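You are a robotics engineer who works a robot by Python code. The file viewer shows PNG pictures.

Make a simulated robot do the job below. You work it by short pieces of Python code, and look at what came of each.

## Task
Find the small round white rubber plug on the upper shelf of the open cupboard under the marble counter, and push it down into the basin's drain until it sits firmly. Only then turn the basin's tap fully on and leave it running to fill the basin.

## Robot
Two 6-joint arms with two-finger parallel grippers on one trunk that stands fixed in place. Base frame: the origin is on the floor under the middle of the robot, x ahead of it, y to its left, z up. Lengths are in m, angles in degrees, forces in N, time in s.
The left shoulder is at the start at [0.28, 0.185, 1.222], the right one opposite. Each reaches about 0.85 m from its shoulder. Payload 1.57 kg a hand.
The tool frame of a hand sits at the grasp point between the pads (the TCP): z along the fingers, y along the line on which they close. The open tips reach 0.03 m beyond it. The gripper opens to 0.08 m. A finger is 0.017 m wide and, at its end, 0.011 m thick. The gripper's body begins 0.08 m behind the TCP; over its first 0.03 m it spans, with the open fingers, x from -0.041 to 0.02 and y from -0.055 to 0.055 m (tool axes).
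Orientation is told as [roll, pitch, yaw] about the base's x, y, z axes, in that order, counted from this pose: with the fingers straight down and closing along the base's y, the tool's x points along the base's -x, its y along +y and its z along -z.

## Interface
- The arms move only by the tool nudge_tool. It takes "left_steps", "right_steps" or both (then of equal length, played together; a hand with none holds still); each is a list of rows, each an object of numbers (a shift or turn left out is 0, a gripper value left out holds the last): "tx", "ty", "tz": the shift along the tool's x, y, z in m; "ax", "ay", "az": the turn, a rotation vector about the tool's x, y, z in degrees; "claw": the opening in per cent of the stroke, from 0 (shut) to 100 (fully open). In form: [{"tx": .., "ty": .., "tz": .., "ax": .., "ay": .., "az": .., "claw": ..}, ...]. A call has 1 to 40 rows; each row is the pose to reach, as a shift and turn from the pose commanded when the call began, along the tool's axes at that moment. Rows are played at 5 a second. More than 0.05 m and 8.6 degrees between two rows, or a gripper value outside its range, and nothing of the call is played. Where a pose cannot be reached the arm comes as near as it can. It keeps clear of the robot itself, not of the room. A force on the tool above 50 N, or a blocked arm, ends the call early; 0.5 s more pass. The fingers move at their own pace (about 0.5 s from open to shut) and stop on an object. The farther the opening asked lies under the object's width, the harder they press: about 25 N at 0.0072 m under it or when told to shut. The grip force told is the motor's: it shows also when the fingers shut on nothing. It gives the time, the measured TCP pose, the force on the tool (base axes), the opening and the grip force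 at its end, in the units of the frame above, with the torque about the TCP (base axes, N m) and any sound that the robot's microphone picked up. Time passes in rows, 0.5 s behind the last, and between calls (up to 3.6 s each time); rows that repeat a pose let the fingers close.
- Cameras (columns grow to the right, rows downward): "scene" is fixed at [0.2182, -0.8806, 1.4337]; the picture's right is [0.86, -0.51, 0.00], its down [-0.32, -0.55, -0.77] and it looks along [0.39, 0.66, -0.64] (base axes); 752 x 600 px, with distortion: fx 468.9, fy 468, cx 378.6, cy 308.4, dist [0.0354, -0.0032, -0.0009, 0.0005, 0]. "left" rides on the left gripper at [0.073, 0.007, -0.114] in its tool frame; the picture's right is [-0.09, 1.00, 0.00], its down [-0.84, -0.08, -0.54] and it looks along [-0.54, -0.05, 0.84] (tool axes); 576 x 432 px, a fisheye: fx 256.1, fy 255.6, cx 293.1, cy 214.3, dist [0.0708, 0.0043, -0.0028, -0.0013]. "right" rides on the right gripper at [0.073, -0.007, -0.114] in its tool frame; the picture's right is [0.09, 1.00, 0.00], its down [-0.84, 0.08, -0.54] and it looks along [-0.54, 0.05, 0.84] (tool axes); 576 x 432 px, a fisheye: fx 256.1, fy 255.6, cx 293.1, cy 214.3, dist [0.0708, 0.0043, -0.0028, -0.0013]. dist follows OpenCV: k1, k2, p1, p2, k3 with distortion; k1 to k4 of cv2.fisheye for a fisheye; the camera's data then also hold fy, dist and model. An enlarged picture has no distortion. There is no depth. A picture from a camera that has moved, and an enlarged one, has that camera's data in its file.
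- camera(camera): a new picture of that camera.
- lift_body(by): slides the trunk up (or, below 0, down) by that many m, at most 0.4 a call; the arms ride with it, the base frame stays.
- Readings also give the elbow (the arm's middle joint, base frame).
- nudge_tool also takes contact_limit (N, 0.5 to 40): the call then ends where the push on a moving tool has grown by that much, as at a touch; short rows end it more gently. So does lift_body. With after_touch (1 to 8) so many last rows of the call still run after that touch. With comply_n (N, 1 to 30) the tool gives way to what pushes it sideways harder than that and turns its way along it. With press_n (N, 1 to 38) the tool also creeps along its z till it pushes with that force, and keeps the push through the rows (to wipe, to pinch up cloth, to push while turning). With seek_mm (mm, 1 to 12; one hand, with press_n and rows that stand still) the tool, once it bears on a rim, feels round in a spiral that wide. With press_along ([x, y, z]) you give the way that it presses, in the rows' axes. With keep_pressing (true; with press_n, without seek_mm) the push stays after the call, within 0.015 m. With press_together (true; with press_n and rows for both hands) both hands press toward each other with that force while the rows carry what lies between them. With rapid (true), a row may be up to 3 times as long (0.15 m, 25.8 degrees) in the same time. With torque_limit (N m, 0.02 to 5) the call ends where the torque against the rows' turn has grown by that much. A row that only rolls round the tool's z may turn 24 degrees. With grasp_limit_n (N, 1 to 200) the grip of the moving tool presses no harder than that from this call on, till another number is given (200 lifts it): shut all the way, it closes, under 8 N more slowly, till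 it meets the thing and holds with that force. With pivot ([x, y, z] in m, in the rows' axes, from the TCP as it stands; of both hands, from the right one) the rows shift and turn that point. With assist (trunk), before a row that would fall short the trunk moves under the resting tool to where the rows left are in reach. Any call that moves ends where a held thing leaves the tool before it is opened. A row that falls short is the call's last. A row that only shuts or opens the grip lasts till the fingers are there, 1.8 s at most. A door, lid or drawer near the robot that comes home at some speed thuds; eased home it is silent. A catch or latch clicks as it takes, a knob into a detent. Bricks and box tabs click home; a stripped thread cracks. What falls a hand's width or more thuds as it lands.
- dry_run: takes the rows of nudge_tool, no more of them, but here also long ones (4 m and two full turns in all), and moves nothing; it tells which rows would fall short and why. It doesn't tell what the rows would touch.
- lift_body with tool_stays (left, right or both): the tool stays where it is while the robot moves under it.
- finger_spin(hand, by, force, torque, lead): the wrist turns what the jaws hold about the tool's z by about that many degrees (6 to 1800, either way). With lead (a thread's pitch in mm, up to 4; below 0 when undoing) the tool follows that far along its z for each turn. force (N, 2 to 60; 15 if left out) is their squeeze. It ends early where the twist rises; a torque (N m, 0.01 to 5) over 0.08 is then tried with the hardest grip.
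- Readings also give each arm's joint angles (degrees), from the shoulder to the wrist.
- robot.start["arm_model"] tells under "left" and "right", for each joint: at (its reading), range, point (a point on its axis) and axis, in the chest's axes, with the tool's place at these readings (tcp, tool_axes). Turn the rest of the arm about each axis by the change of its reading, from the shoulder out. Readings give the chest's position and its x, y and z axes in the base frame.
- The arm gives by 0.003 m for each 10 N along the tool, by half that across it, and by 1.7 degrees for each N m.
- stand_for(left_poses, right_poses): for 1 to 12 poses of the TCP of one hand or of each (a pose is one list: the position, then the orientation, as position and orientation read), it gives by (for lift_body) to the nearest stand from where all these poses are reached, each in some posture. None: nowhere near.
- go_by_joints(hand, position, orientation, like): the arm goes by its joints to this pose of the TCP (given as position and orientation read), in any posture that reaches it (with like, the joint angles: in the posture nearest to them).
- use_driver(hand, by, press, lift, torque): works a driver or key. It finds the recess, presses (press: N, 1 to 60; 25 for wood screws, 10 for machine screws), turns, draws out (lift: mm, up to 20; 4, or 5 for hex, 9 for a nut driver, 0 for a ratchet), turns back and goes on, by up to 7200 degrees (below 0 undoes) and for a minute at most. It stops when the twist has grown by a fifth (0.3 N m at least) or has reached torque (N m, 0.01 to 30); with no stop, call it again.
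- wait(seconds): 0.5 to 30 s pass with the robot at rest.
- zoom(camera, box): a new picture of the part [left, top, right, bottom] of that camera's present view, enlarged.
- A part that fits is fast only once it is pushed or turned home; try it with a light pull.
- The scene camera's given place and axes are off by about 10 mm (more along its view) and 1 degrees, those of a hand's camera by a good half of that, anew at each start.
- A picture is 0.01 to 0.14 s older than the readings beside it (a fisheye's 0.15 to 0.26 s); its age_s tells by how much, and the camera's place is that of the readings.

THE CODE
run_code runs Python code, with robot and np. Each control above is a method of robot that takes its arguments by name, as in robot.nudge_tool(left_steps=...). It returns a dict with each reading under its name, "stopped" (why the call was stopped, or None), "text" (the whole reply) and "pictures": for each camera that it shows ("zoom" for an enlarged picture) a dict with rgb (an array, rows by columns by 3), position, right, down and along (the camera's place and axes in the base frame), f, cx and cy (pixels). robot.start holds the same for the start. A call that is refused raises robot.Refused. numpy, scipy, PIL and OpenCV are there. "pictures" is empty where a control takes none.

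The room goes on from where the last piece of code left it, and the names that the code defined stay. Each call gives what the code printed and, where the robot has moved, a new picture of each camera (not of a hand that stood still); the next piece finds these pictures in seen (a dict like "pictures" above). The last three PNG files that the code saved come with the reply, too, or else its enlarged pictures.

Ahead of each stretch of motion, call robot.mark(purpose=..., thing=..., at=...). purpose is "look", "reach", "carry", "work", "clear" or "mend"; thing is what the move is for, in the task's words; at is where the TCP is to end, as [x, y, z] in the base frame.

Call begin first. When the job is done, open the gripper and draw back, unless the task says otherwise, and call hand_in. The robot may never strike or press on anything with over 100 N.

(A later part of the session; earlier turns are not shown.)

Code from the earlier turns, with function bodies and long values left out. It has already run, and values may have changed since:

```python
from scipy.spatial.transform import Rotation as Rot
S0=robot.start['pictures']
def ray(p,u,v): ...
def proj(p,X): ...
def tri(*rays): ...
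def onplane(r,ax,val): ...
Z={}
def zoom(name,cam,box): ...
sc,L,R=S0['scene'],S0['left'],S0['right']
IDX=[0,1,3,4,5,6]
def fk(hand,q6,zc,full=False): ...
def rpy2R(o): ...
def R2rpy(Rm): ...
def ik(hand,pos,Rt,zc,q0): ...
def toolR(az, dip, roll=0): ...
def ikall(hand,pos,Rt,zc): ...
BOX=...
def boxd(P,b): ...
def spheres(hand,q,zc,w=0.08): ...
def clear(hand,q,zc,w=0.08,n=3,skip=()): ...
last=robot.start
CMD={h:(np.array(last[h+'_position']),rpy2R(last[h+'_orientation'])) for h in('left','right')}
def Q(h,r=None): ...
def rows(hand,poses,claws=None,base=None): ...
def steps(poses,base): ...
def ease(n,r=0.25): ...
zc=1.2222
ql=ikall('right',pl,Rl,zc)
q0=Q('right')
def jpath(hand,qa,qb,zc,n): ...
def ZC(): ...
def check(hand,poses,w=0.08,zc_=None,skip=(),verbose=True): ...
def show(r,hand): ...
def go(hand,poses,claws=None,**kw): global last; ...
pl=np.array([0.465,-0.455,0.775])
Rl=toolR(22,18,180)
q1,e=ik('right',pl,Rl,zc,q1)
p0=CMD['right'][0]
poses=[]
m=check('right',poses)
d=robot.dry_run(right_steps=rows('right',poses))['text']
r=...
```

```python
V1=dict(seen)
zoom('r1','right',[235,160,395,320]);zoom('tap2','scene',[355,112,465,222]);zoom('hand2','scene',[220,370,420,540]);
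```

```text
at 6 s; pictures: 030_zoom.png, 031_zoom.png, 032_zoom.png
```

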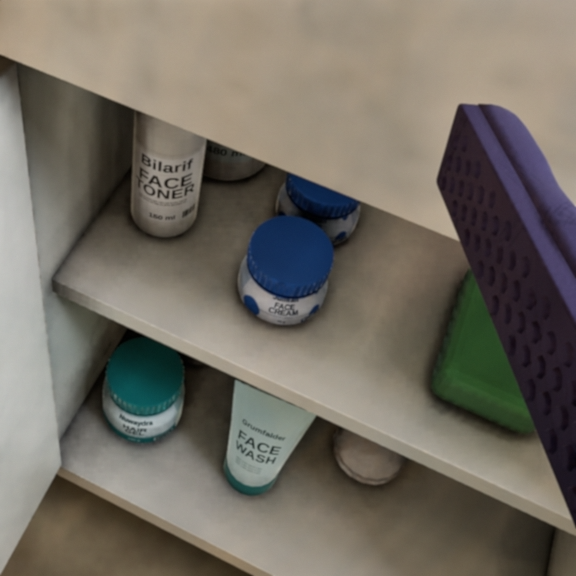

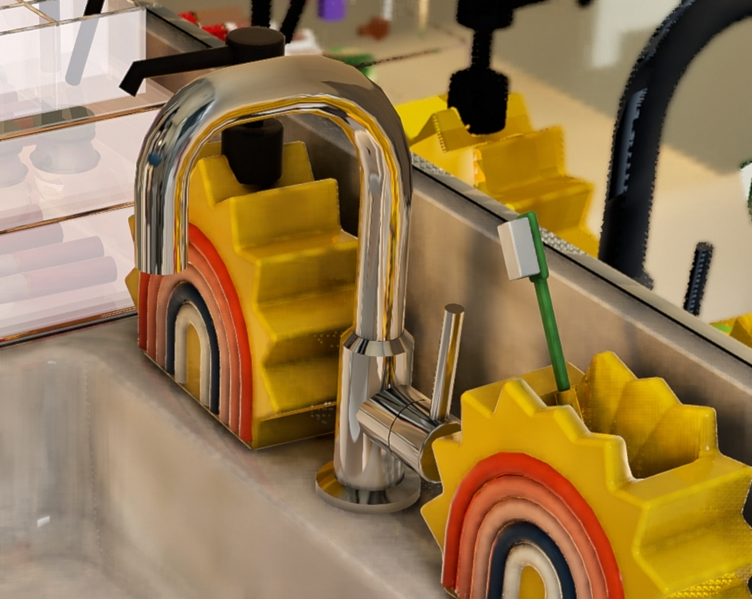

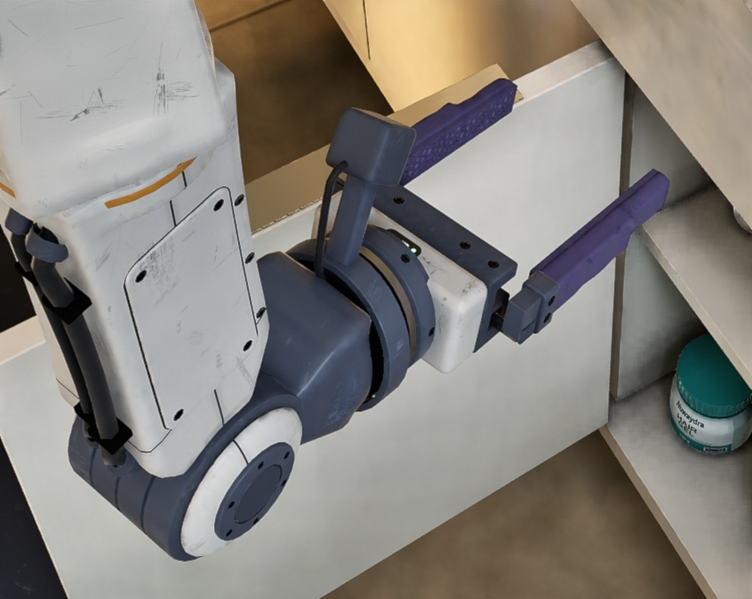

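```python
robot.mark(purpose='reach',thing='small round white rubber plug',at=[0.465,-0.455,0.555])
zc0=ZC()
last=robot.lift_body(by=-0.22,tool_stays='left');print(last['text'])
CMD['right']=(CMD['right'][0]+[0,0,ZC()-zc0],CMD['right'][1])
```

```text
t: 9.3
left_position: [0.5839, 0.1343, 1.0824]
left_orientation: [0.1, 0.0, 0.2]
left_ft_force: [-0.2, -0.1, 0.3]
left_moment: [0.02, 0.01, -0.02]
left_gripper_width: 0.0801
left_grasp_force: 0.1
left_joint angles: [-9.5, -3.5, 0.0, 105.4, 0.0, 78.2, 9.6]
left_elbow: [0.2978, 0.1827, 1.3325]
right_position: [0.4657, -0.4536, 0.554]
right_orientation: [-0.5, 72.1, -158.5]
right_ft_force: [-0.5, 0.6, -0.2]
right_moment: [-0.02, 0.02, 0.01]
right_gripper_width: 0.0801
right_grasp_force: 0.0
right_joint angles: [92.2, 99.0, 0.0, 82.0, 65.9, 71.6, -0.7]
right_elbow: [0.2684, -0.5078, 0.9178]
trunk travel left (down, up): [-0.597, 0.393]
chest position: [0.2807, -0.0001, 1.0024]
chest axes: [[1.0, 0.0, 0.0], [0.0, 1.0, 0.0001], [0.0, -0.0001, 1.0]]
at 9 s; pictures: scene, right
```

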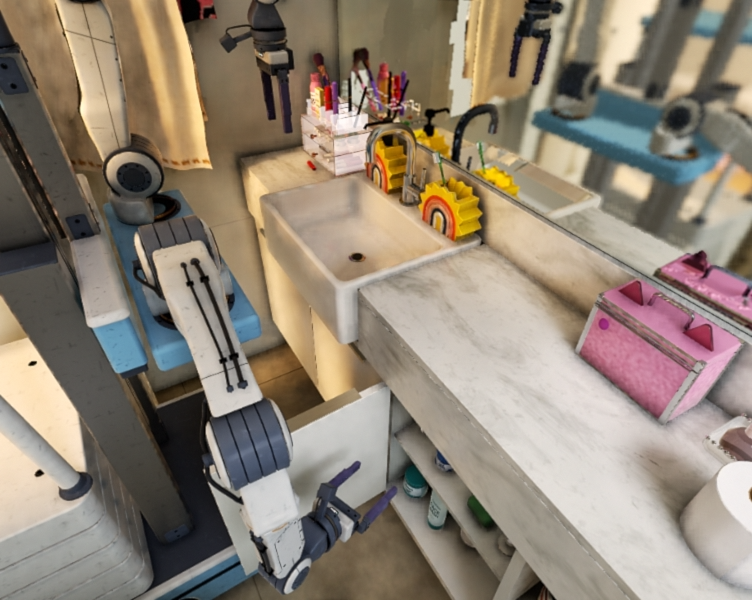

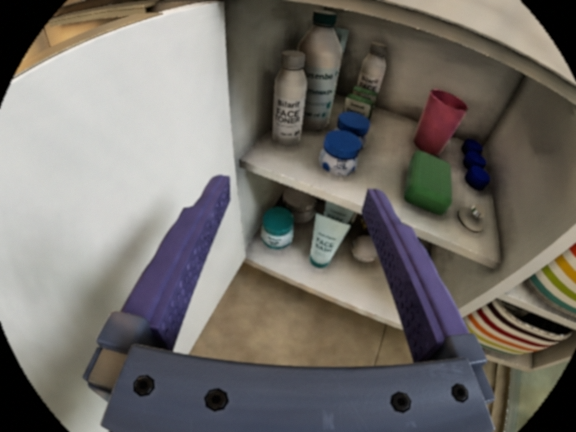

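```python
V2=dict(seen)
zoom('r2a','right',[240,0,540,280]);zoom('r2b','right',[400,130,530,280]);zoom('r2c','right',[446,192,498,244]);
```

```text
at 9 s; pictures: 035_zoom.png, 036_zoom.png, 037_zoom.png
```

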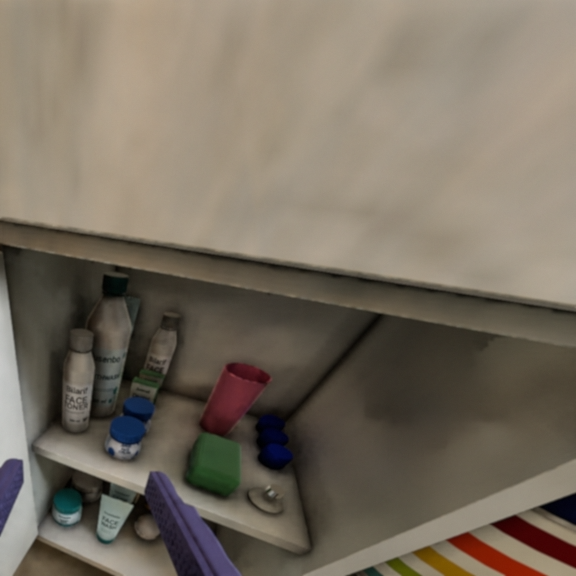

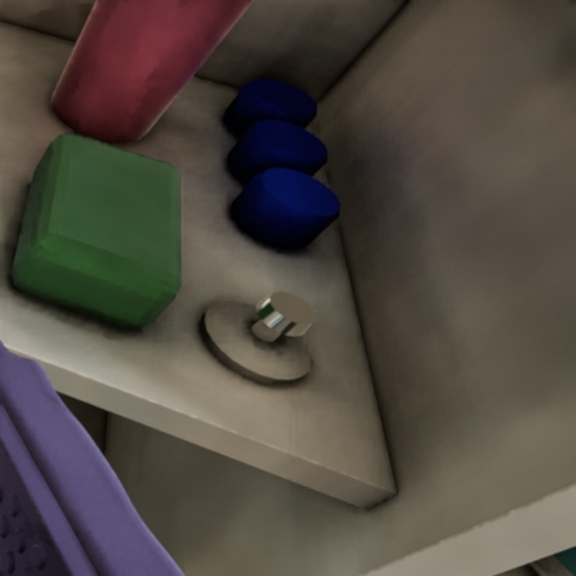

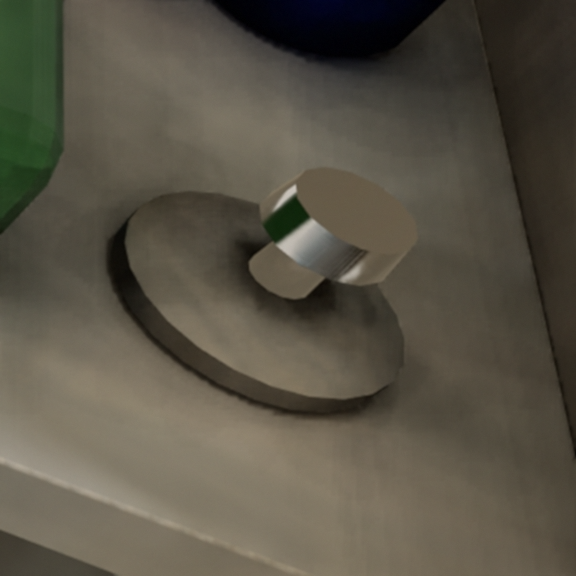

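```python
zoom('r2d','right',[225,80,385,240]);zoom('r2e','right',[230,180,390,340]);zoom('sp','scene',[480,520,530,570]);
```

```text
at 9 s; pictures: 038_zoom.png, 039_zoom.png, 040_zoom.png
```

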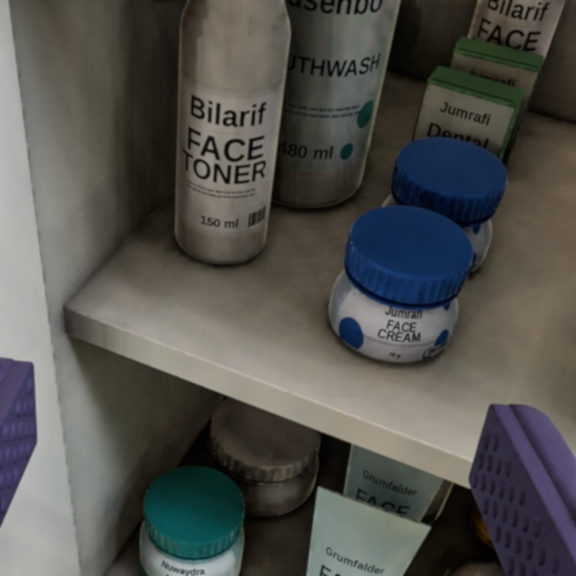

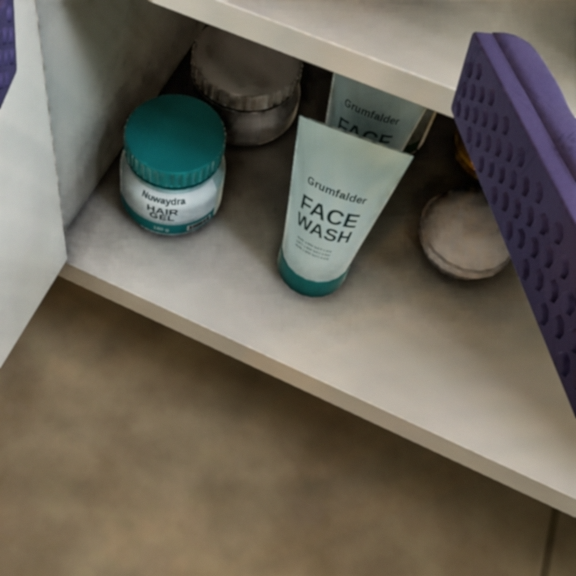

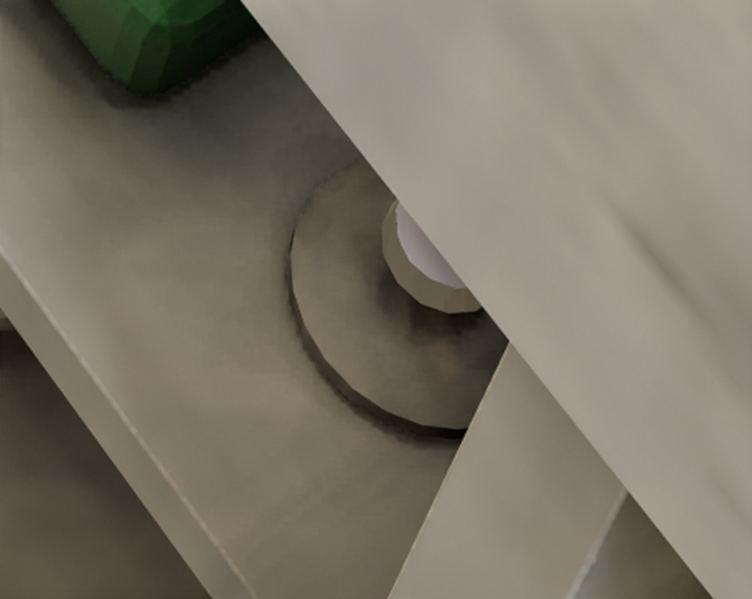

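```python
from scipy.optimize import least_squares
def camof(p):
    if np.linalg.norm(np.array(p['position'])-S0['scene']['position'])<1e-3: return 's'
    return 'l' if p.get('isleft') or np.linalg.norm(np.array(p['position'])-S0['left']['position'])<0.01 else 'r'
CAL={k:np.zeros(6) for k in 'slr'}
BASEV=[S0['scene'],S0['left'],S0['right'],V1['right'],V2['right']]
def basecam(p):
    return min(BASEV,key=lambda b:np.linalg.norm(np.array(b['position'])-p['position']))
def cal(p,C=None):
    C=C or CAL; b=basecam(p); c=C[camof(b)]; B=np.array([b['right'],b['down'],b['along']]).T
    dR=Rot.from_rotvec(B@c[3:]).as_matrix(); o=dict(p)
    o['position']=np.array(p['position'])+B@c[:3]
    for k in('right','down','along'): o[k]=dR@np.array(p[k])
    return o
def cr(p,u,v): return ray(cal(Z[p] if isinstance(p,str) else p),u,v)
OBS={
 'drain':[('ld',300,303),('rd',270,296),('sd',380,296)],
 'shelfL':[('r1',53,280),('r2d',65,307),('a',135,257)],
 'shelfR':[('r2b',397,492),('rcup',100,335)],
 'cream':[('r1',292,249),('r2d',411,243)],
 'creamTxt':[('r1',283,311),('r2d',399,337),('a',413,460)],
 'gel':[('r1',146,368),('r2e',175,133),('r2d',194,505),('cup',213,226)],
 'gelTxt':[('r1',138,432),('r2e',161,214)],
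 'wash':[('r1',254,463),('r2e',324,233),('cup',265,342)],
 'toner':[('r1',162,216),('r2d',220,222)],
 'botL':[('r1',60,469),('r2e',66,262),('cup',122,273),('rcup',481,303)],
 'tapbase':[('tap2',367,485),('ltap',345,138)],
 'tapcollar':[('tap2',378,340),('ltap',327,260)],
}
def toolpt(r,h,v): return np.array(r[h+'_position'])+rpy2R(r[h+'_orientation'])@np.array(v)
KN=[]
for h,uv,v in [('right',(473,567),(0.0085,-0.051,0.03)),('right',(500,563),(-0.0085,-0.051,0.03)),('right',(382,491),(0.0085,0.04,0.03)),('right',(409,488),(-0.0085,0.04,0.03)),
  ('left',(252,361),(0.0085,-0.051,0.03)),('left',(271,358),(-0.0085,-0.051,0.03)),('left',(209,325),(0.0085,0.04,0.03)),('left',(227,322),(-0.0085,0.04,0.03))]:
    KN.append(('hand',uv,toolpt(robot.start,h,v)))
KN.append(('hand2',(668,194),toolpt(r,'right',(0,0.051,0.03))));KN.append(('hand2',(516,98),toolpt(r,'right',(0,-0.04,0.03))))
def gp(n): return Z[n] if isinstance(n,str) else n
def BA():
    names=list(OBS); X0=np.array([tri(*[cr(*o) for o in OBS[n]])[0] for n in names])
    def res(x):
        C={k:x[6*i:6*i+6] for i,k in enumerate('slr')}; X=x[18:].reshape(-1,3); out=[]
        def ang(n,u,v,P):
            o,d=ray(cal(gp(n),C),u,v); w=P-o; dist=np.linalg.norm(w)
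            return np.cross(d,w/dist)/np.hypot(0.002,0.0008/dist)
        for n,P in zip(names,X):
            for o in OBS[n]: out+=list(ang(*o,P))
        for n,uv,P in KN: out+=list(ang(n,*uv,P))
        for k,s in zip('slr',(1,0.55,0.55)): out+=list(C[k][:3]/(0.009*s))+list(C[k][3:]/(0.013*s))
        return np.array(out)
    s=least_squares(res,np.r_[CAL['s'],CAL['l'],CAL['r'],X0.ravel()],loss='soft_l1',x_scale=0.01)
    for i,k in enumerate('slr'): CAL[k]=s.x[6*i:6*i+6]; print(k,CAL[k][:3],np.degrees(CAL[k][3:]))
    for n in names: print(n,*tri(*[cr(*o) for o in OBS[n]]))
BA()
print('knob top',tri(cr('r2c',356,211),cr('sp',462,226)))
print('disc centre',tri(cr('r2c',265,296),cr('sp',440,285)))
```

```text
s [-0.0006 -0.0009  0.0187] [-0.6206  1.0815 -0.2582]
l [ 0.0005 -0.0031  0.0049] [0.1593 0.0623 0.0251]
r [-0.0017 -0.0039  0.0046] [-0.1945 -0.49   -0.3415]
drain [0.7141 0.0338 0.7233] [0.0006, 0.0007, 0.0006]
shelfL [ 0.6321 -0.3009  0.4132] [0.0004, 0.0002, 0.0005]
shelfR [ 0.6268 -0.7015  0.4171] [0.0001, 0.0001]
cream [ 0.6943 -0.4338  0.4569] [0.0002, 0.0002]
creamTxt [ 0.6691 -0.4427  0.4288] [0.0004, 0.0003, 0.0005]
gel [ 0.6794 -0.3478  0.2443] [0.0029, 0.0008, 0.0013, 0.0019]
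gelTxt [ 0.6467 -0.3578  0.2028] [0.0013, 0.0013]
wash [ 0.6527 -0.4572  0.2439] [0.0037, 0.0013, 0.0025]
toner [ 0.6932 -0.3472  0.4376] [0.0002, 0.0002]
botL [ 0.6007 -0.3128  0.178 ] [0.0014, 0.0, 0.0029, 0.0019]
tapbase [0.8724 0.0403 0.8398] [0.0005, 0.0005]
tapcollar [0.8737 0.0403 0.913 ] [0.001, 0.001]
knob top (array([ 0.6896, -0.6513,  0.4409]), [0.0022, 0.0022])
disc centre (array([ 0.6898, -0.6519,  0.4182]), [0.0026, 0.0026])
at 9 s; pictures: none, as the robot has not moved
```

```python
def circ(P):
    P=np.array(P)[:,:2];A=np.c_[2*P,np.ones(len(P))];s=np.linalg.lstsq(A,(P**2).sum(1),rcond=None)[0];r=np.sqrt(s[2]+s[0]**2+s[1]**2)
    return s[:2],round(2*r,4),round(float(np.std(np.linalg.norm(P-s[:2],axis=1))),4)
discpx=[(125,240),(137,208),(165,194),(205,192),(250,202),(140,280),(185,330),(245,375),(300,396),(345,400),(388,385),(404,350),(397,315)]
knobpx=[(297,186),(308,170),(335,168),(372,181),(404,207),(416,234),(403,252),(375,253),(338,240),(308,214)]
for z in (0.418,0.422,0.426): print('disc',z,circ([onplane(cr('r2c',*q),2,z) for q in discpx]),circ([onplane(cr('sp',*q),2,z) for q in [(291,270),(303,325),(345,385),(400,419),(462,429),(300,220),(335,178)]]))
for z in (0.436,0.441,0.446): print('knob',z,circ([onplane(cr('r2c',*q),2,z) for q in knobpx]),circ([onplane(cr('sp',*q),2,z) for q in [(397,210),(398,235),(410,262),(432,281),(458,289)]]))
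zs=0.415
print('wall',[onplane(cr('r2b',*q),2,zs) for q in [(397,492),(365,345),(340,240)]])
print('soap',[onplane(cr('r2b',*q),2,zs) for q in [(15,290),(135,327),(178,295)]])
print('blue',[onplane(cr('r2b',*q),2,zs) for q in [(280,247)]])
R1,R2=V1['right'],V2['right']
def line2(pa,pb):
    # a line along y seen in two views -> x,z
    out=[]
    for p,pts in (pa,pb):
        rs=[cr(p,*q) for q in pts]; o=rs[0][0]; a=np.array([np.arctan2(d[2],d[0]) for _,d in rs]); out.append((o,a))
    (o1,a1),(o2,a2)=out; t1,t2=np.tan(a1.mean()),np.tan(a2.mean())
    x=(o2[2]-o1[2]+t1*o1[0]-t2*o2[0])/(t1-t2); return round(x,4),round(o1[2]+t1*(x-o1[0]),4),np.degrees(a1),np.degrees(a2)
print('apron bottom',line2(('r1',[(0,54),(230,148),(450,238)]),('r2a',[(0,217),(290,261),(575,305)])))
print('apron bottom s',line2(('cup',[(162,0),(400,302),(632,597)]),('r2a',[(0,217),(290,261),(575,305)])))
print('counter top edge',line2((sc,[(358,290),(500,452),(630,598)]),(R1,[(142,25),(330,52),(500,108)])))
print('rail bottom',[onplane(cr('r2a',*q),0,0.603) for q in [(5,244),(290,296),(575,350)]])
print('divider front',[onplane(cr('r2a',*q),1,-0.70) for q in [(305,574),(440,516),(575,458)]])
print('divider front',[onplane(cr('r2b',*q),1,-0.70) for q in [(340,573),(575,484)]])
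```

```text
disc 0.418 (array([ 0.6881, -0.6526]), np.float64(0.0461), 0.0004) (array([ 0.6888, -0.6496]), np.float64(0.0448), 0.0)
disc 0.422 (array([ 0.6831, -0.6496]), np.float64(0.0453), 0.0004) (array([ 0.6869, -0.6505]), np.float64(0.0446), 0.0)
disc 0.426 (array([ 0.678 , -0.6467]), np.float64(0.0445), 0.0004) (array([ 0.6851, -0.6513]), np.float64(0.0444), 0.0)
knob 0.436 (array([ 0.6937, -0.6558]), np.float64(0.0194), 0.0002) (array([ 0.6913, -0.6486]), np.float64(0.0183), 0.0001)
knob 0.441 (array([ 0.6868, -0.6517]), np.float64(0.0189), 0.0002) (array([ 0.689 , -0.6497]), np.float64(0.0182), 0.0001)
knob 0.446 (array([ 0.6798, -0.6476]), np.float64(0.0185), 0.0002) (array([ 0.6866, -0.6509]), np.float64(0.0182), 0.0001)
wall [array([ 0.629 , -0.7034,  0.415 ]), array([ 0.7132, -0.7038,  0.415 ]), array([ 0.7935, -0.703 ,  0.415 ])]
soap [array([ 0.6663, -0.5442,  0.415 ]), array([ 0.6702, -0.5998,  0.415 ]), array([ 0.7031, -0.619 ,  0.415 ])]
blue [array([ 0.7696, -0.6708,  0.415 ])]
apron bottom (np.float64(0.5862), np.float64(0.6477), array([-48.7676, -49.0365, -49.2705]), array([-2.3066, -2.3901, -2.5018]))
apron bottom s (np.float64(0.588), np.float64(0.6477), array([-64.9095, -64.9051, -64.9144]), array([-2.3066, -2.3901, -2.5018]))
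counter top edge (np.float64(0.5802), np.float64(0.8272), array([-58.8754, -59.3066, -59.3904]), array([-13.5431, -15.2535, -14.3946]))
rail bottom [array([ 0.603 , -0.317 ,  0.6342]), array([ 0.603 , -0.5192,  0.6334]), array([ 0.603 , -0.6479,  0.6322])]
divider front [array([ 0.5975, -0.7   ,  0.4038]), array([ 0.5974, -0.7   ,  0.5293]), array([ 0.5974, -0.7   ,  0.5894])]
divider front [array([ 0.6023, -0.7   ,  0.386 ]), array([ 0.5973, -0.7   ,  0.477 ])]
at 9 s; pictures: none, as the robot has not moved
```

```python
for n,q in dict(camL=(203,172),camB=(258,232),camT=(243,135),camR=(298,188),cable=(255,110),ringL=(338,110),ringR=(510,110),wristL=(330,60),wristR=(498,70)).items():
    print(n,onplane(cr('hand',*q),1,-0.354 if 'ca' in n else -0.348)-np.array(robot.start['right_position']))
print('rim inner corners',tri(cr(L,104,142),cr(R,387,160),cr(sc,342,278)),tri(cr(L,372,100),cr(R,537,187),cr(sc,270,201)))
zr=0.84
print('L',[onplane(cr(L,*q),2,zr)[:2] for q in [(90,132),(104,142),(240,88),(240,108),(382,85),(372,100),(370,250),(240,262),(145,255)]])
print('R',[onplane(cr(R,*q),2,zr)[:2] for q in [(368,148),(387,160),(547,181),(537,187),(490,272),(358,262),(342,285)]])
print('S',[onplane(cr(sc,*q),2,zr)[:2] for q in [(260,197),(270,201),(337,287),(342,278),(440,246),(481,240)]])
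BOX=dict(counter=([0.58,-1.5,0.646],[0.95,-0.19,0.828]),rail=([0.598,-0.72,0.631],[0.9,-0.29,0.65]),door=([0.18,-0.325,0.15],[0.60,-0.275,0.655]),
 basinF=([0.54,-0.205,0.68],[0.572,0.27,0.843]),basinR=([0.54,-0.205,0.68],[0.92,-0.17,0.843]),basinL=([0.54,0.235,0.68],[0.92,0.27,0.843]),basinB=([0.82,-0.205,0.68],[0.92,0.27,0.843]),
 basinFloor=([0.54,-0.205,0.66],[0.92,0.27,0.723]),cab=([0.58,-0.3,0.15],[0.92,0.4,0.66]),shelf=([0.628,-0.70,0.397],[0.9,-0.30,0.415]),wallL=([0.598,-0.305,0.15],[0.9,-0.285,0.65]),wallR=([0.597,-0.725,0.15],[0.9,-0.70,0.65]),back=([0.92,-1.5,0],[1.0,1,2]),
 soap=([0.664,-0.61,0.415],[0.745,-0.535,0.448]))
def spheres(hand,q,zc,w=0.08):
    p,Rm,pts,axs=fk(hand,q,zc,True); S=[]
    T=lambda v:p+Rm@np.array(v)
    for s in (-1,1):
        for z in np.linspace(-0.08,0.03,12):
            for x in (-0.0085,0.0085):
                for y in (0,0.011 if z>0 else 0.014): S.append(('finger',T([x,s*(w/2+y),z]),0.0))
    hw=max(0.045,w/2+0.015)
    for x in (-0.041,-0.01,0.02):
        for y in np.linspace(-hw,hw,5):
            for z in (-0.08,-0.10,-0.125): S.append(('body',T([x,y,z]),0.0))
    for z in (-0.13,-0.155,-0.19):
        for a in np.arange(12)*np.pi/6: S.append(('ring',T([0.038*np.cos(a),0.038*np.sin(a),z]),0.002))
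    for s in (-0.025,0,0.025): S.append(('wrist',pts[4]+s*axs[4],0.042))
    cy=-0.007 if hand=='right' else 0.007
    S.append(('cam',T([0.081,cy,-0.126]),0.022));S.append(('cable',T([0.076,cy,-0.156]),0.006))
    for t in np.linspace(0,0.9,10): S.append(('fore',pts[2]+(pts[4]-pts[2])*t,0.06-0.012*t))
    for t in np.linspace(0.2,1,8): S.append(('upper',pts[1]+(pts[2]-pts[1])*t,0.065))
    return S
G=np.array([0.688,-0.651,0.437]);DG=np.array([0.714,0.034,0.723+0.02])
for dip in (33,37,41,45):
    for az in (-10,-18,-26):
        Rm=toolR(az,dip,180);q,e=ik('right',G-0.019*Rm[:,2],Rm,ZC(),[60,100,70,130,50,10]);print('cup',dip,az,q.round(0),round(e,4),clear('right',q,ZC(),0.034,n=4,skip=('finger-shelf',)))
    for az in (45,55,65):
        Rm=toolR(az,dip,180);q,e=ik('right',DG-0.019*Rm[:,2],Rm,ZC(),[-10,50,120,130,50,10]);print('basin',dip,az,q.round(0),round(e,4),clear('right',q,ZC(),0.018,n=3,skip=('finger-basinFloor',)))
```

```text
camL [-0.0964 -0.0063  0.138 ]
camB [-0.0772 -0.0063  0.1145]
camT [-0.0792 -0.0063  0.1488]
camR [-0.0589 -0.0063  0.1283]
cable [-0.0735 -0.0063  0.1566]
ringL [-0.0371 -0.0003  0.1523]
ringR [ 0.0408 -0.0003  0.1454]
wristL [-0.0391 -0.0003  0.1692]
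wristR [ 0.0349 -0.0003  0.1603]
rim inner corners (array([ 0.5688, -0.1722,  0.8371]), [0.0021, 0.0048, 0.0043]) (array([0.568 , 0.2481, 0.8247]), [0.0044, 0.0033, 0.0033])
L [array([ 0.5476, -0.1893]), array([ 0.5694, -0.1674]), array([0.5317, 0.0702]), array([0.5583, 0.066 ]), array([0.5413, 0.2578]), array([0.5614, 0.244 ]), array([0.8249, 0.256 ]), array([0.8317, 0.0122]), array([ 0.8044, -0.1854])]
R [array([ 0.5498, -0.219 ]), array([ 0.567 , -0.1786]), array([0.5453, 0.2582]), array([0.5659, 0.2311]), array([0.84 , 0.241]), array([ 0.8163, -0.1751]), array([ 0.8975, -0.1956])]
S [array([0.5458, 0.2477]), array([0.5604, 0.2148]), array([ 0.545 , -0.1909]), array([ 0.5677, -0.1692]), array([ 0.816 , -0.1726]), array([ 0.9133, -0.1994])]
cup 33 -10 [ 64. 118.  30. 101.  41.  38.] 0.0204 [('finger-soap', 0.002), ('cam-rail', 0.012), ('cable-rail', 0.023), ('cam-counter', 0.027)]
cup 33 -18 [ 62. 129.  10. 100.  35.  50.] 0.0726 [('finger-soap', 0.003), ('finger-wallR', 0.017), ('cam-rail', 0.022), ('cable-rail', 0.028)]
cup 33 -26 [ 59. 120.  32. 128.  36.  26.] 0.0 [('finger-soap', 0.0), ('finger-wallR', 0.018), ('cam-rail', 0.025), ('cable-rail', 0.029)]
basin 33 45 [-14.  54. 131. 151.  61.  -3.] 0.0 [('ring-basinF', -0.01), ('wrist-basinF', -0.009), ('body-basinF', 0.009)]
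basin 33 55 [ -9.  54. 126. 134.  57.  -0.] 0.0 [('wrist-basinF', -0.009), ('wrist-basinR', -0.002), ('ring-basinF', 0.007)]
basin 33 65 [ -6.  55. 120. 118.  55.   5.] 0.0 [('wrist-basinR', -0.006), ('wrist-basinF', 0.003), ('fore-basinR', 0.015)]
cup 37 -10 [ 63. 117.  30.  96.  37.  43.] 0.0166 [('finger-soap', 0.003), ('cam-rail', 0.011), ('cable-rail', 0.013), ('cam-counter', 0.026)]
cup 37 -18 [ 61. 125.  15.  97.  33.  53.] 0.0 [('finger-soap', 0.003), ('finger-wallR', 0.018), ('cam-rail', 0.02), ('cable-rail', 0.022)]
cup 37 -26 [ 59. 116.  36. 126.  32.  28.] 0.0 [('finger-soap', 0.001), ('finger-wallR', 0.018), ('cam-rail', 0.02), ('cable-rail', 0.022)]
basin 37 45 [-15.  51. 130. 151.  54.  -1.] 0.0 [('ring-basinF', -0.003), ('wrist-basinF', 0.005), ('body-basinF', 0.011)]
basin 37 55 [-10.  51. 126. 134.  51.   2.] 0.0 [('wrist-basinF', 0.005), ('ring-basinF', 0.015), ('wrist-basinR', 0.015)]
basin 37 65 [ -7.  52. 120. 117.  49.   8.] 0.0 [('wrist-basinR', 0.011), ('wrist-basinF', 0.015), ('ring-basinR', 0.025)]
cup 41 -10 [ 62. 129.   2.  70.  37.  74.] 0.0155 [('finger-soap', 0.002), ('cable-rail', 0.01), ('cam-rail', 0.01), ('body-wallR', 0.022)]
cup 41 -18 [ 60. 119.  24.  97.  31.  51.] 0.0 [('finger-soap', 0.003), ('cam-rail', 0.016), ('cable-rail', 0.016), ('finger-wallR', 0.018)]
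cup 41 -26 [ 58. 114.  38. 123.  28.  32.] 0.0 [('finger-soap', 0.002), ('cam-rail', 0.016), ('cable-rail', 0.016), ('finger-wallR', 0.018)]
basin 41 45 [-16.  49. 129. 150.  47.   1.] 0.0 [('ring-basinF', 0.01), ('body-basinF', 0.014), ('wrist-basinF', 0.018)]
basin 41 55 [-12.  49. 125. 133.  45.   5.] 0.0 [('wrist-basinF', 0.018), ('ring-basinF', 0.025), ('body-basinF', 0.027)]
basin 41 65 [ -8.  50. 120. 115.  44.  12.] 0.0 [('wrist-basinF', 0.027), ('wrist-basinR', 0.028), ('ring-basinR', 0.034)]
cup 45 -10 [ 61. 127.   2.  62.  36.  82.] 0.0143 [('finger-soap', 0.002), ('cable-rail', 0.006), ('cam-rail', 0.008), ('wrist-counter', 0.009)]
cup 45 -18 [ 59. 117.  27.  91.  28.  57.] 0.0 [('finger-soap', 0.005), ('wrist-counter', 0.009), ('cable-rail', 0.011), ('cam-rail', 0.012)]
cup 45 -26 [ 57. 112.  39. 116.  24.  38.] 0.0 [('finger-soap', 0.004), ('fore-counter', 0.009), ('wrist-counter', 0.01), ('cable-rail', 0.011)]
basin 45 45 [-17.  47. 128. 149.  40.   4.] 0.0 [('body-basinF', 0.018), ('ring-basinF', 0.022), ('wrist-basinF', 0.029)]
basin 45 55 [-13.  47. 124. 131.  39.   9.] 0.0 [('body-basinF', 0.03), ('wrist-basinF', 0.031), ('ring-basinF', 0.035)]
basin 45 65 [-10.  49. 119. 113.  39.  16.] 0.0 [('wrist-basinF', 0.039), ('wrist-basinR', 0.044), ('ring-basinR', 0.046)]
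at 9 s; pictures: none, as the robot has not moved
```

```python
for dz in (0.03,0.05,0.07,0.1):
  for az in (-18,-24):
    Rm=toolR(az,40,180);p=G-0.019*Rm[:,2];q,e=ik('right',p,Rm,ZC()-dz,[60,100,70,130,50,10])
    d=robot.dry_run(right_steps=rows('right',jpath('right',Q('right'),q,ZC(),12)))['text']
    print(dz,az,q.round(0),round(e,4),clear('right',q,ZC()-dz,0.032,n=6,skip=('finger-shelf',)),d[:120])
for az in (55,60,65):
    Rm=toolR(az,40,180);q,e=ik('right',DG-0.019*Rm[:,2],Rm,ZC()-0.06,[-10,50,120,130,50,10]);print('basin',az,q.round(0),round(e,4),clear('right',q,ZC()-0.06,0.018,n=3,skip=('finger-basinFloor',)))
print(ik('left',*CMD['left'],ZC()-0.06,Q('left')))
```

```text
0.03 -18 [ 61. 109.  43. 111.  34.  35.] 0.0 [('finger-soap', 0.004), ('cam-rail', 0.017), ('cable-rail', 0.017), ('finger-wallR', 0.019), ('body-wallR', 0.026), ('cam-counter', 0.032)] every row is in reach
0.03 -24 [ 59. 106.  50. 126.  32.  26.] 0.0 [('finger-soap', 0.003), ('cam-rail', 0.017), ('cable-rail', 0.017), ('finger-wallR', 0.019), ('fore-counter', 0.026), ('cam-counter', 0.032)] every row is in reach
0.05 -18 [ 61. 103.  51. 114.  35.  31.] 0.0 [('finger-soap', 0.004), ('cam-rail', 0.017), ('cable-rail', 0.017), ('finger-wallR', 0.019), ('body-wallR', 0.026), ('cam-counter', 0.032)] every row is in reach
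0.05 -24 [ 59. 102.  56. 128.  34.  22.] 0.0 [('finger-soap', 0.003), ('cam-rail', 0.017), ('cable-rail', 0.017), ('finger-wallR', 0.019), ('fore-counter', 0.026), ('cam-counter', 0.032)] every row is in reach
0.07 -18 [ 61.  99.  57. 117.  35.  28.] 0.0 [('finger-soap', 0.004), ('cam-rail', 0.017), ('cable-rail', 0.017), ('finger-wallR', 0.019), ('body-wallR', 0.026), ('cam-counter', 0.032)] every row is in reach
0.07 -24 [ 59.  97.  62. 130.  35.  20.] 0.0 [('finger-soap', 0.003), ('cam-rail', 0.017), ('cable-rail', 0.017), ('finger-wallR', 0.019), ('fore-counter', 0.025), ('cam-counter', 0.032)] every row is in reach
0.1 -18 [ 61.  93.  65. 119.  36.  25.] 0.0 [('finger-soap', 0.004), ('cam-rail', 0.017), ('cable-rail', 0.017), ('finger-wallR', 0.019), ('body-wallR', 0.026), ('cam-counter', 0.032)] every row is in reach
0.1 -24 [ 59.  92.  69. 131.  36.  19.] 0.0 [('finger-soap', 0.003), ('cam-rail', 0.017), ('cable-rail', 0.017), ('finger-wallR', 0.019), ('fore-counter', 0.025), ('cam-counter', 0.032)] every row is in reach
basin 55 [-11.  39. 128. 127.  41.  13.] 0.0 [('wrist-basinF', 0.012), ('ring-basinF', 0.022), ('body-basinF', 0.027)]
basin 60 [-10.  40. 126. 118.  42.  17.] 0.0 [('wrist-basinF', 0.015), ('wrist-basinR', 0.029), ('ring-basinF', 0.032)]
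basin 65 [ -8.  41. 123. 109.  43.  21.] 0.0 [('wrist-basinR', 0.022), ('wrist-basinF', 0.022), ('ring-basinR', 0.031)]
(array([-9.5448, -3.6891, 94.0634, -0.121 , 89.5421,  9.7452]), np.float64(2.3773491840258177e-08))
at 9 s; pictures: scene
```

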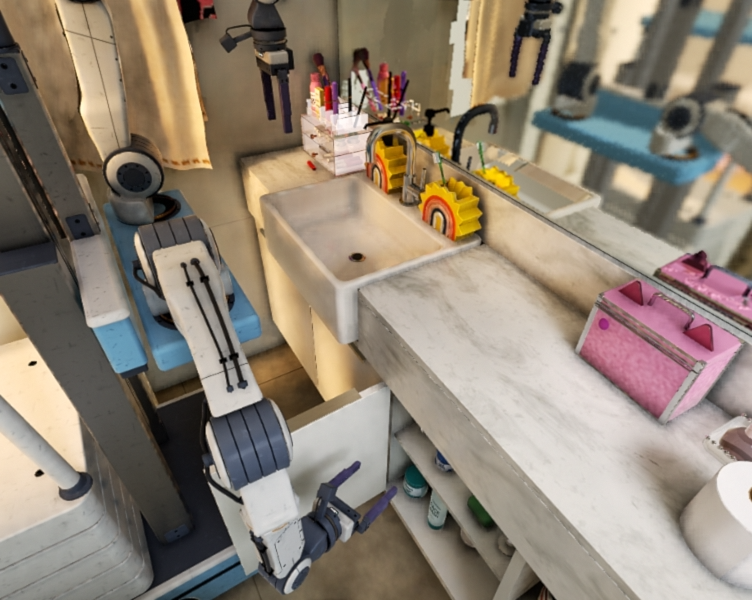

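```python
from scipy.spatial.transform import Slerp
def line(a,b,n,r=0.3):
    sl=Slerp([0,1],Rot.from_matrix([a[1],b[1]]))
    return [(a[0]+(b[0]-a[0])*s,sl(min(1,s)).as_matrix()) for s in ease(n,r)]
AZ,DIP=-19,40
Rg=toolR(AZ,DIP,180);hd=np.array([np.cos(np.radians(AZ)),np.sin(np.radians(AZ)),0])
pre=G-0.019*Rg[:,2]-0.06*hd+[0,0,0.008]
robot.mark(purpose='reach',thing='small round white rubber plug',at=pre.tolist())
zc0=ZC();last=robot.lift_body(by=-0.05,tool_stays='left');show(last,'right')
CMD['right']=(CMD['right'][0]+[0,0,ZC()-zc0],CMD['right'][1])
V3=robot.camera(camera='right')['pictures']['right'];BASEV.append(V3)
u,v=proj(cal(V3),G-[0,0,0.012]);zoom('r3','right',[int(u-28),int(v-28),int(u+28),int(v+28)])
poses=line(CMD['right'],(pre,Rg),14);cl=list(np.linspace(100,42,14))
m=check('right',poses,w=np.array(cl)*0.0008);d=robot.dry_run(right_steps=rows('right',poses))['text'];print(d)
if m>0.012 and 'every row' in d: r=go('right',poses,cl)
```

```text
stopped None {'t': 10.8, 'right_position': [0.4659, -0.4542, 0.5045], 'right_orientation': [-0.4, 72.1, -158.4], 'right_ft_force': [0.5, -0.2, 0.4], 'right_moment': [-0.02, 0.0, -0.05], 'right_gripper_width': 0.0801, 'right_grasp_force': 0.0, 'right_joint angles': [92.2, 99.3, 0.0, 81.4, 65.9, 71.7, -0.6], 'right_elbow': [0.2682, -0.504, 0.8662], 'chest position': [0.2802, 0.0005, 0.9548]}
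end q [ 66.  97.  69. 123.  42.  15.] max dq 6.2 steps [0.024 4.725] [('finger-soap', (0.011, 13)), ('cam-rail', (0.015, 13)), ('finger-shelf', (0.016, 13)), ('cam-counter', (0.024, 11)), ('cable-counter', (0.035, 13))]
every row is in reach
at 11 s; pictures: scene, right, 052_zoom.png
```

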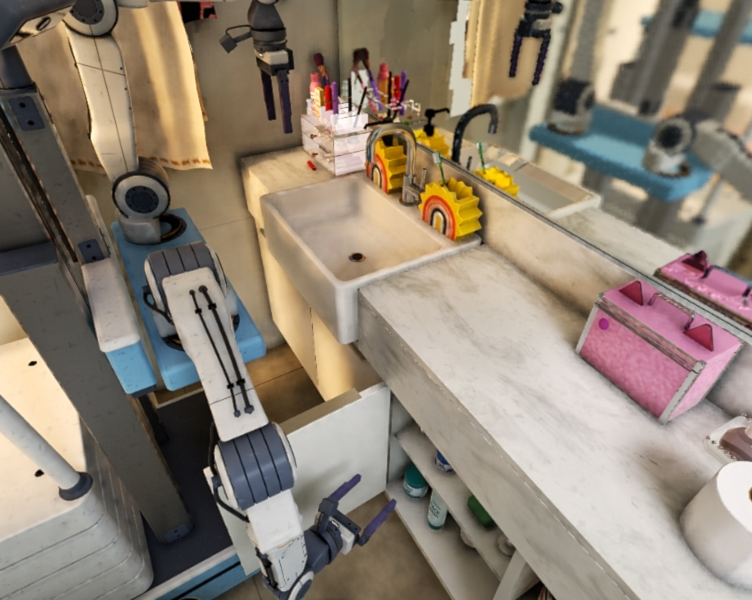

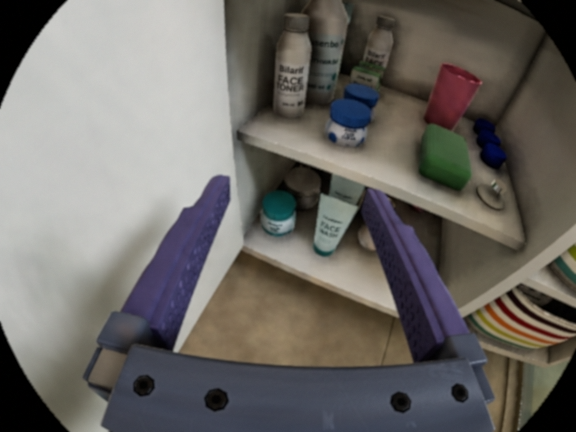

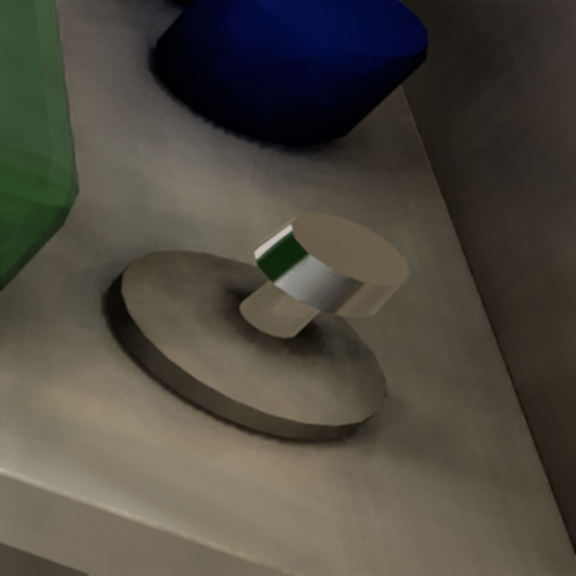

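```python
print('knob top',tri(cr('r2c',356,211),cr('r3',350,249)),tri(cr('r3',350,249),cr('sp',462,226)))
pre=G-0.019*Rg[:,2]-0.065*hd+[0,0,0.007]
poses=line(CMD['right'],(pre,Rg),14);cl=list(np.interp(range(14),[0,11],[96,42]))
m=check('right',poses,w=np.array(cl)*0.0008)
robot.mark(purpose='reach',thing='small round white rubber plug',at=pre.tolist())
r=go('right',poses,cl)
V4=robot.camera(camera='right')['pictures']['right'];BASEV.append(V4);r4=r
u,v=proj(cal(V4),G-[0,0,0.012]);zoom('r4','right',[int(u-50),max(0,int(v-50)),int(u+50),max(0,int(v-50))+100])
zoom('r4f','right',[225,130,365,270]);
```

```text
knob top (array([ 0.6777, -0.6473,  0.4471]), [0.0007, 0.0007]) (array([ 0.6886, -0.652 ,  0.4428]), [0.0025, 0.0025])
end q [ 66.  97.  70. 123.  42.  14.] max dq 6.2 steps [0.024 4.725] [('finger-shelf', (0.015, 13)), ('finger-soap', (0.015, 13)), ('cam-rail', (0.018, 13)), ('cam-counter', (0.025, 12)), ('finger-wallR', (0.039, 13))]
stopped None {'t': 14.2, 'right_position': [0.6128, -0.6239, 0.452], 'right_orientation': [-0.1, 50.1, 160.8], 'right_ft_force': [-0.4, -0.8, 0.1], 'right_moment': [0.0, 0.0, 0.02], 'right_gripper_width': 0.0339, 'right_grasp_force': 0.0, 'right_joint angles': [66.1, 98.0, 0.0, 69.4, 123.4, 42.2, 13.8], 'right_elbow': [0.4105, -0.4771, 0.8754], "right joints allow a turn about the tool's z of": [150.0, -180.0], 'chest position': [0.2802, 0.0005, 0.9548]}
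cmd [ 0.6128 -0.6251  0.4562] [  0.  50. 161.]
at 14 s; pictures: scene, right, 057_zoom.png, 058_zoom.png
```

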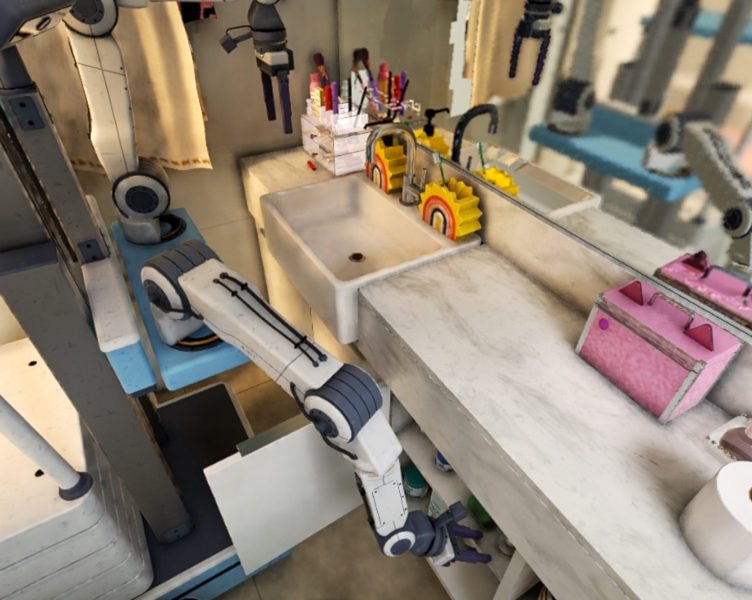

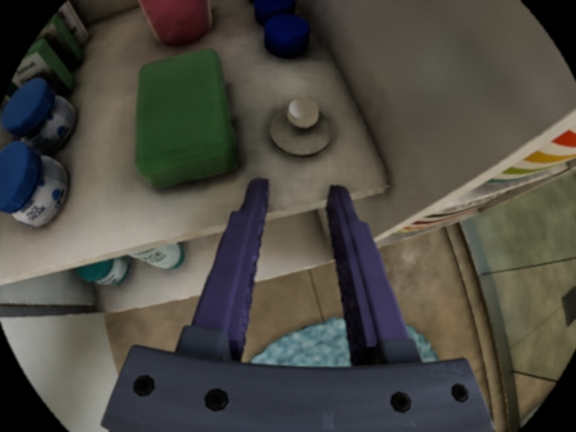

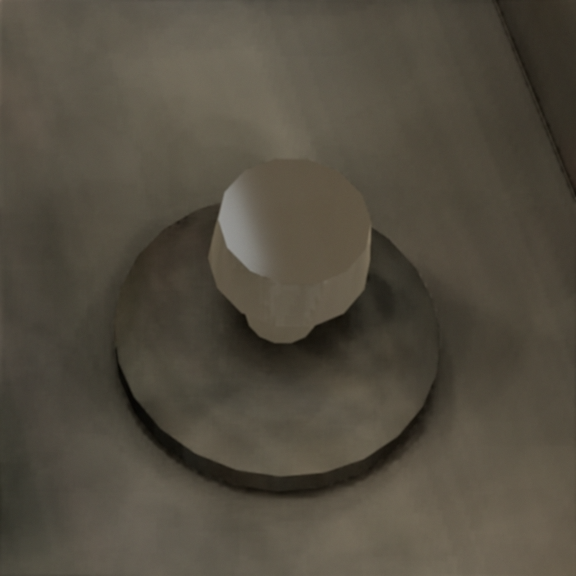

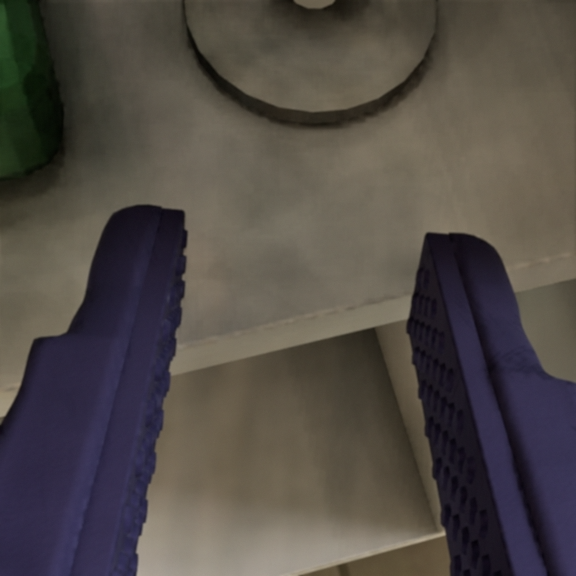

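```python
for v in [(0.0085,-0.017,0.03),(0.0085,0.017,0.03),(-0.0085,0.017,0.03)]:
    P=toolpt(r4,'right',v);print(v,proj(Z['r4f'],P),proj(cal(Z['r4f']),P))
def tool_of(p,hand='right'):
    s=1 if hand=='right' else -1
    b=S0[hand];Rt=rpy2R(robot.start[hand+'_orientation']);pt=np.array(robot.start[hand+'_position'])
    Bc=np.array([[0.0906*s,0.9959,0],[-0.8372,0.0762*s,-0.5415],[-0.5393,0.0491*s,0.8407]]).T
    B=np.array([p['right'],p['down'],p['along']]).T; Rm=B@Bc.T
    return np.array(p['position'])-Rm@np.array([0.073,-0.007*s,-0.114]),Rm
for nm,p in [('S',S0['right']),('1',V1['right']),('2',V2['right']),('3',V3),('4',V4),('4z',Z['r4'])]:
    t=tool_of(p);print(nm,t[0],R2rpy(t[1]))
t=tool_of(Z['r1'])
for v in [(0.0085,0.04,0.03),(-0.0085,0.04,0.03)]: print(proj(Z['r1'],t[0]+t[1]@v),proj(cal(Z['r1']),t[0]+t[1]@v))
OBS['knob']=[('r2c',356,211),('r3',350,249),('r4',295,221)]
OBS['disc']=[('r2c',265,296),('r3',253,338),('r4',278,336)]
OBS['shelfR'].append((V4,387.5,185))
OBS['cream'].append((V4,12,176));OBS['cream'].pop()
BA()
```

```text
(0.0085, -0.017, 0.03) [169.6349 186.6075] [186.8955 203.7689]
(0.0085, 0.017, 0.03) [386.9322 205.2493] [410.6742 223.8333]
(-0.0085, 0.017, 0.03) [371.4986 298.9126] [393.351 318.989]
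S [ 0.4994 -0.3483  1.1561] [-0.0298 -0.0123  0.103 ]
1 [ 0.4646 -0.4547  0.7732] [  -0.3456   71.9603 -158.1496]
2 [ 0.4647 -0.4548  0.5526] [  -0.4887   71.957  -158.3165]
3 [ 0.464  -0.4552  0.5033] [  -0.1195   71.9208 -158.0499]
4 [ 0.6121 -0.625   0.4521] [  0.0511  50.0133 160.9815]
4z [ 0.6121 -0.625   0.4521] [  0.0511  50.0133 160.9815]
[425.1019  80.8592] [449.4415  97.5509]
[405.2042 159.209 ] [427.4389 177.1704]
s [-0.0015 -0.0013  0.0174] [-0.6569  1.1663 -0.3109]
l [-0.0002 -0.003   0.0044] [0.1528 0.0227 0.0189]
r [ 0.0001 -0.003   0.0084] [-0.1723 -0.5792 -0.5184]
drain [0.7142 0.0326 0.7231] [0.0006, 0.0003, 0.0006]
shelfL [ 0.6338 -0.3014  0.4103] [0.0007, 0.0004, 0.0011]
shelfR [ 0.6306 -0.7024  0.4135] [0.0, 0.0002, 0.0002]
cream [ 0.6967 -0.4342  0.4536] [0.0003, 0.0003]
creamTxt [ 0.6709 -0.4432  0.4262] [0.0002, 0.0004, 0.0006]
gel [ 0.6812 -0.3485  0.2415] [0.003, 0.0008, 0.0014, 0.002]
gelTxt [ 0.6489 -0.3585  0.1994] [0.0014, 0.0014]
wash [ 0.6547 -0.4579  0.2413] [0.0035, 0.0013, 0.0022]
toner [ 0.6953 -0.3475  0.4343] [0.0003, 0.0003]
botL [ 0.6027 -0.3136  0.175 ] [0.0013, 0.0002, 0.0025, 0.0014]
tapbase [0.8726 0.0393 0.84  ] [0.0004, 0.0004]
tapcollar [0.8738 0.0393 0.9133] [0.001, 0.001]
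knob [ 0.6883 -0.6522  0.4393] [0.001, 0.0008, 0.0002]
disc [ 0.6869 -0.652   0.4176] [0.0007, 0.0008, 0.0002]
at 14 s; pictures: none, as the robot has not moved
```

```python
t4=tool_of(V4)
KN.append(('r4f',(305.5,221.5),t4[0]+t4[1]@np.array([0.0085,0,0.03])))
BA()
K=tri(*[cr(*o) for o in OBS['knob']])[0];Dc=tri(*[cr(*o) for o in OBS['disc']])[0]
print('soap side',[onplane(cr(V4,*q),2,0.43) for q in [(238,160),(221,62)]])
G=np.array([(K[0]+Dc[0])/2,(K[1]+Dc[1])/2,K[2]-0.0035])
CMD['right']=(t4[0],Rg)
pg=G-0.019*Rg[:,2];print(G,pg,pg-t4[0])
poses=line(CMD['right'],(pg,Rg),12,0.2)
m=check('right',poses,w=0.034)
if m>0.002:
    robot.mark(purpose='reach',thing='small round white rubber plug',at=pg.tolist())
    r=go('right',poses,contact_limit=6)
    V5=robot.camera(camera='right')['pictures']['right'];BASEV.append(V5)
    zoom('r5','right',[235,130,365,260]);zoom('s5','scene',[460,500,540,580])
```

```text
s [-0.0013 -0.001   0.0183] [-0.6297  1.1505 -0.3218]
l [-0.0006 -0.0031  0.004 ] [ 0.1576 -0.0071  0.0156]
r [-0.0011 -0.0051  0.0089] [-0.3215 -0.5019 -0.5003]
drain [0.7137 0.0318 0.7238] [0.0006, 0.0001, 0.0007]
shelfL [ 0.6337 -0.3011  0.4115] [0.0007, 0.0004, 0.0009]
shelfR [ 0.6316 -0.7016  0.4139] [0.0001, 0.0008, 0.0009]
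cream [ 0.6969 -0.4333  0.4543] [0.0005, 0.0005]
creamTxt [ 0.6711 -0.4424  0.4268] [0.0002, 0.0001, 0.0003]
gel [ 0.681  -0.3481  0.2428] [0.0029, 0.0007, 0.0013, 0.0019]
gelTxt [ 0.648  -0.3585  0.2022] [0.0014, 0.0014]
wash [ 0.6547 -0.4573  0.2422] [0.0036, 0.0015, 0.0023]
toner [ 0.6954 -0.3469  0.435 ] [0.0004, 0.0004]
botL [ 0.6032 -0.3131  0.1753] [0.0014, 0.0001, 0.0023, 0.0009]
tapbase [0.8718 0.0387 0.8407] [0.0004, 0.0004]
tapcollar [0.8731 0.0388 0.9139] [0.001, 0.001]
knob [ 0.6904 -0.6517  0.439 ] [0.001, 0.0008, 0.0002]
disc [ 0.689  -0.6516  0.4172] [0.0008, 0.0008, 0.0002]
soap side [array([ 0.6666, -0.6022,  0.43  ]), array([ 0.7625, -0.6036,  0.43  ])]
[ 0.6897 -0.6517  0.4355] [ 0.6759 -0.6469  0.4477] [ 0.0638 -0.0219 -0.0044]
end q [ 60. 104.  50. 116.  34.  31.] max dq 2.3 steps [0.007 0.   ] [('finger-soap', (0.001, 9)), ('finger-shelf', (0.007, 9)), ('cam-rail', (0.016, 3)), ('finger-wallR', (0.017, 11)), ('cable-rail', (0.018, 7))]
at 14 s; pictures: none, as the robot has not moved
```

```python
BOX['soap']=([0.66,-0.604,0.415],[0.765,-0.535,0.448])
m=check('right',poses,w=0.034)
robot.mark(purpose='reach',thing='small round white rubber plug',at=pg.tolist())
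r=go('right',poses,contact_limit=6)
V5=robot.camera(camera='right')['pictures']['right'];BASEV.append(V5)
zoom('r5','right',[235,130,365,260]);zoom('s5','scene',[460,500,540,580]);
```

```text
end q [ 60. 104.  50. 116.  34.  31.] max dq 2.3 steps [0.007 0.   ] [('finger-soap', (0.005, 6)), ('finger-shelf', (0.007, 9)), ('cam-rail', (0.016, 3)), ('finger-wallR', (0.017, 11)), ('cable-rail', (0.018, 7))]
stopped None {'t': 17.6, 'right_position': [0.6752, -0.6466, 0.4496], 'right_orientation': [-0.1, 50.1, 160.8], 'right_ft_force': [-1.5, 1.4, 3.5], 'right_moment': [0.01, -0.01, 0.0], 'right_gripper_width': 0.0339, 'right_grasp_force': 0.1, 'right_joint angles': [60.2, 103.7, 0.0, 51.2, 116.4, 34.3, 29.8], 'right_elbow': [0.4346, -0.4547, 0.8433], "right joints allow a turn about the tool's z of": [140.0, -200.0], 'chest position': [0.2801, 0.0006, 0.9549]}
cmd [ 0.6759 -0.6469  0.4477] [  0.  50. 161.]
at 18 s; pictures: scene, right, 062_zoom.png, 063_zoom.png
```

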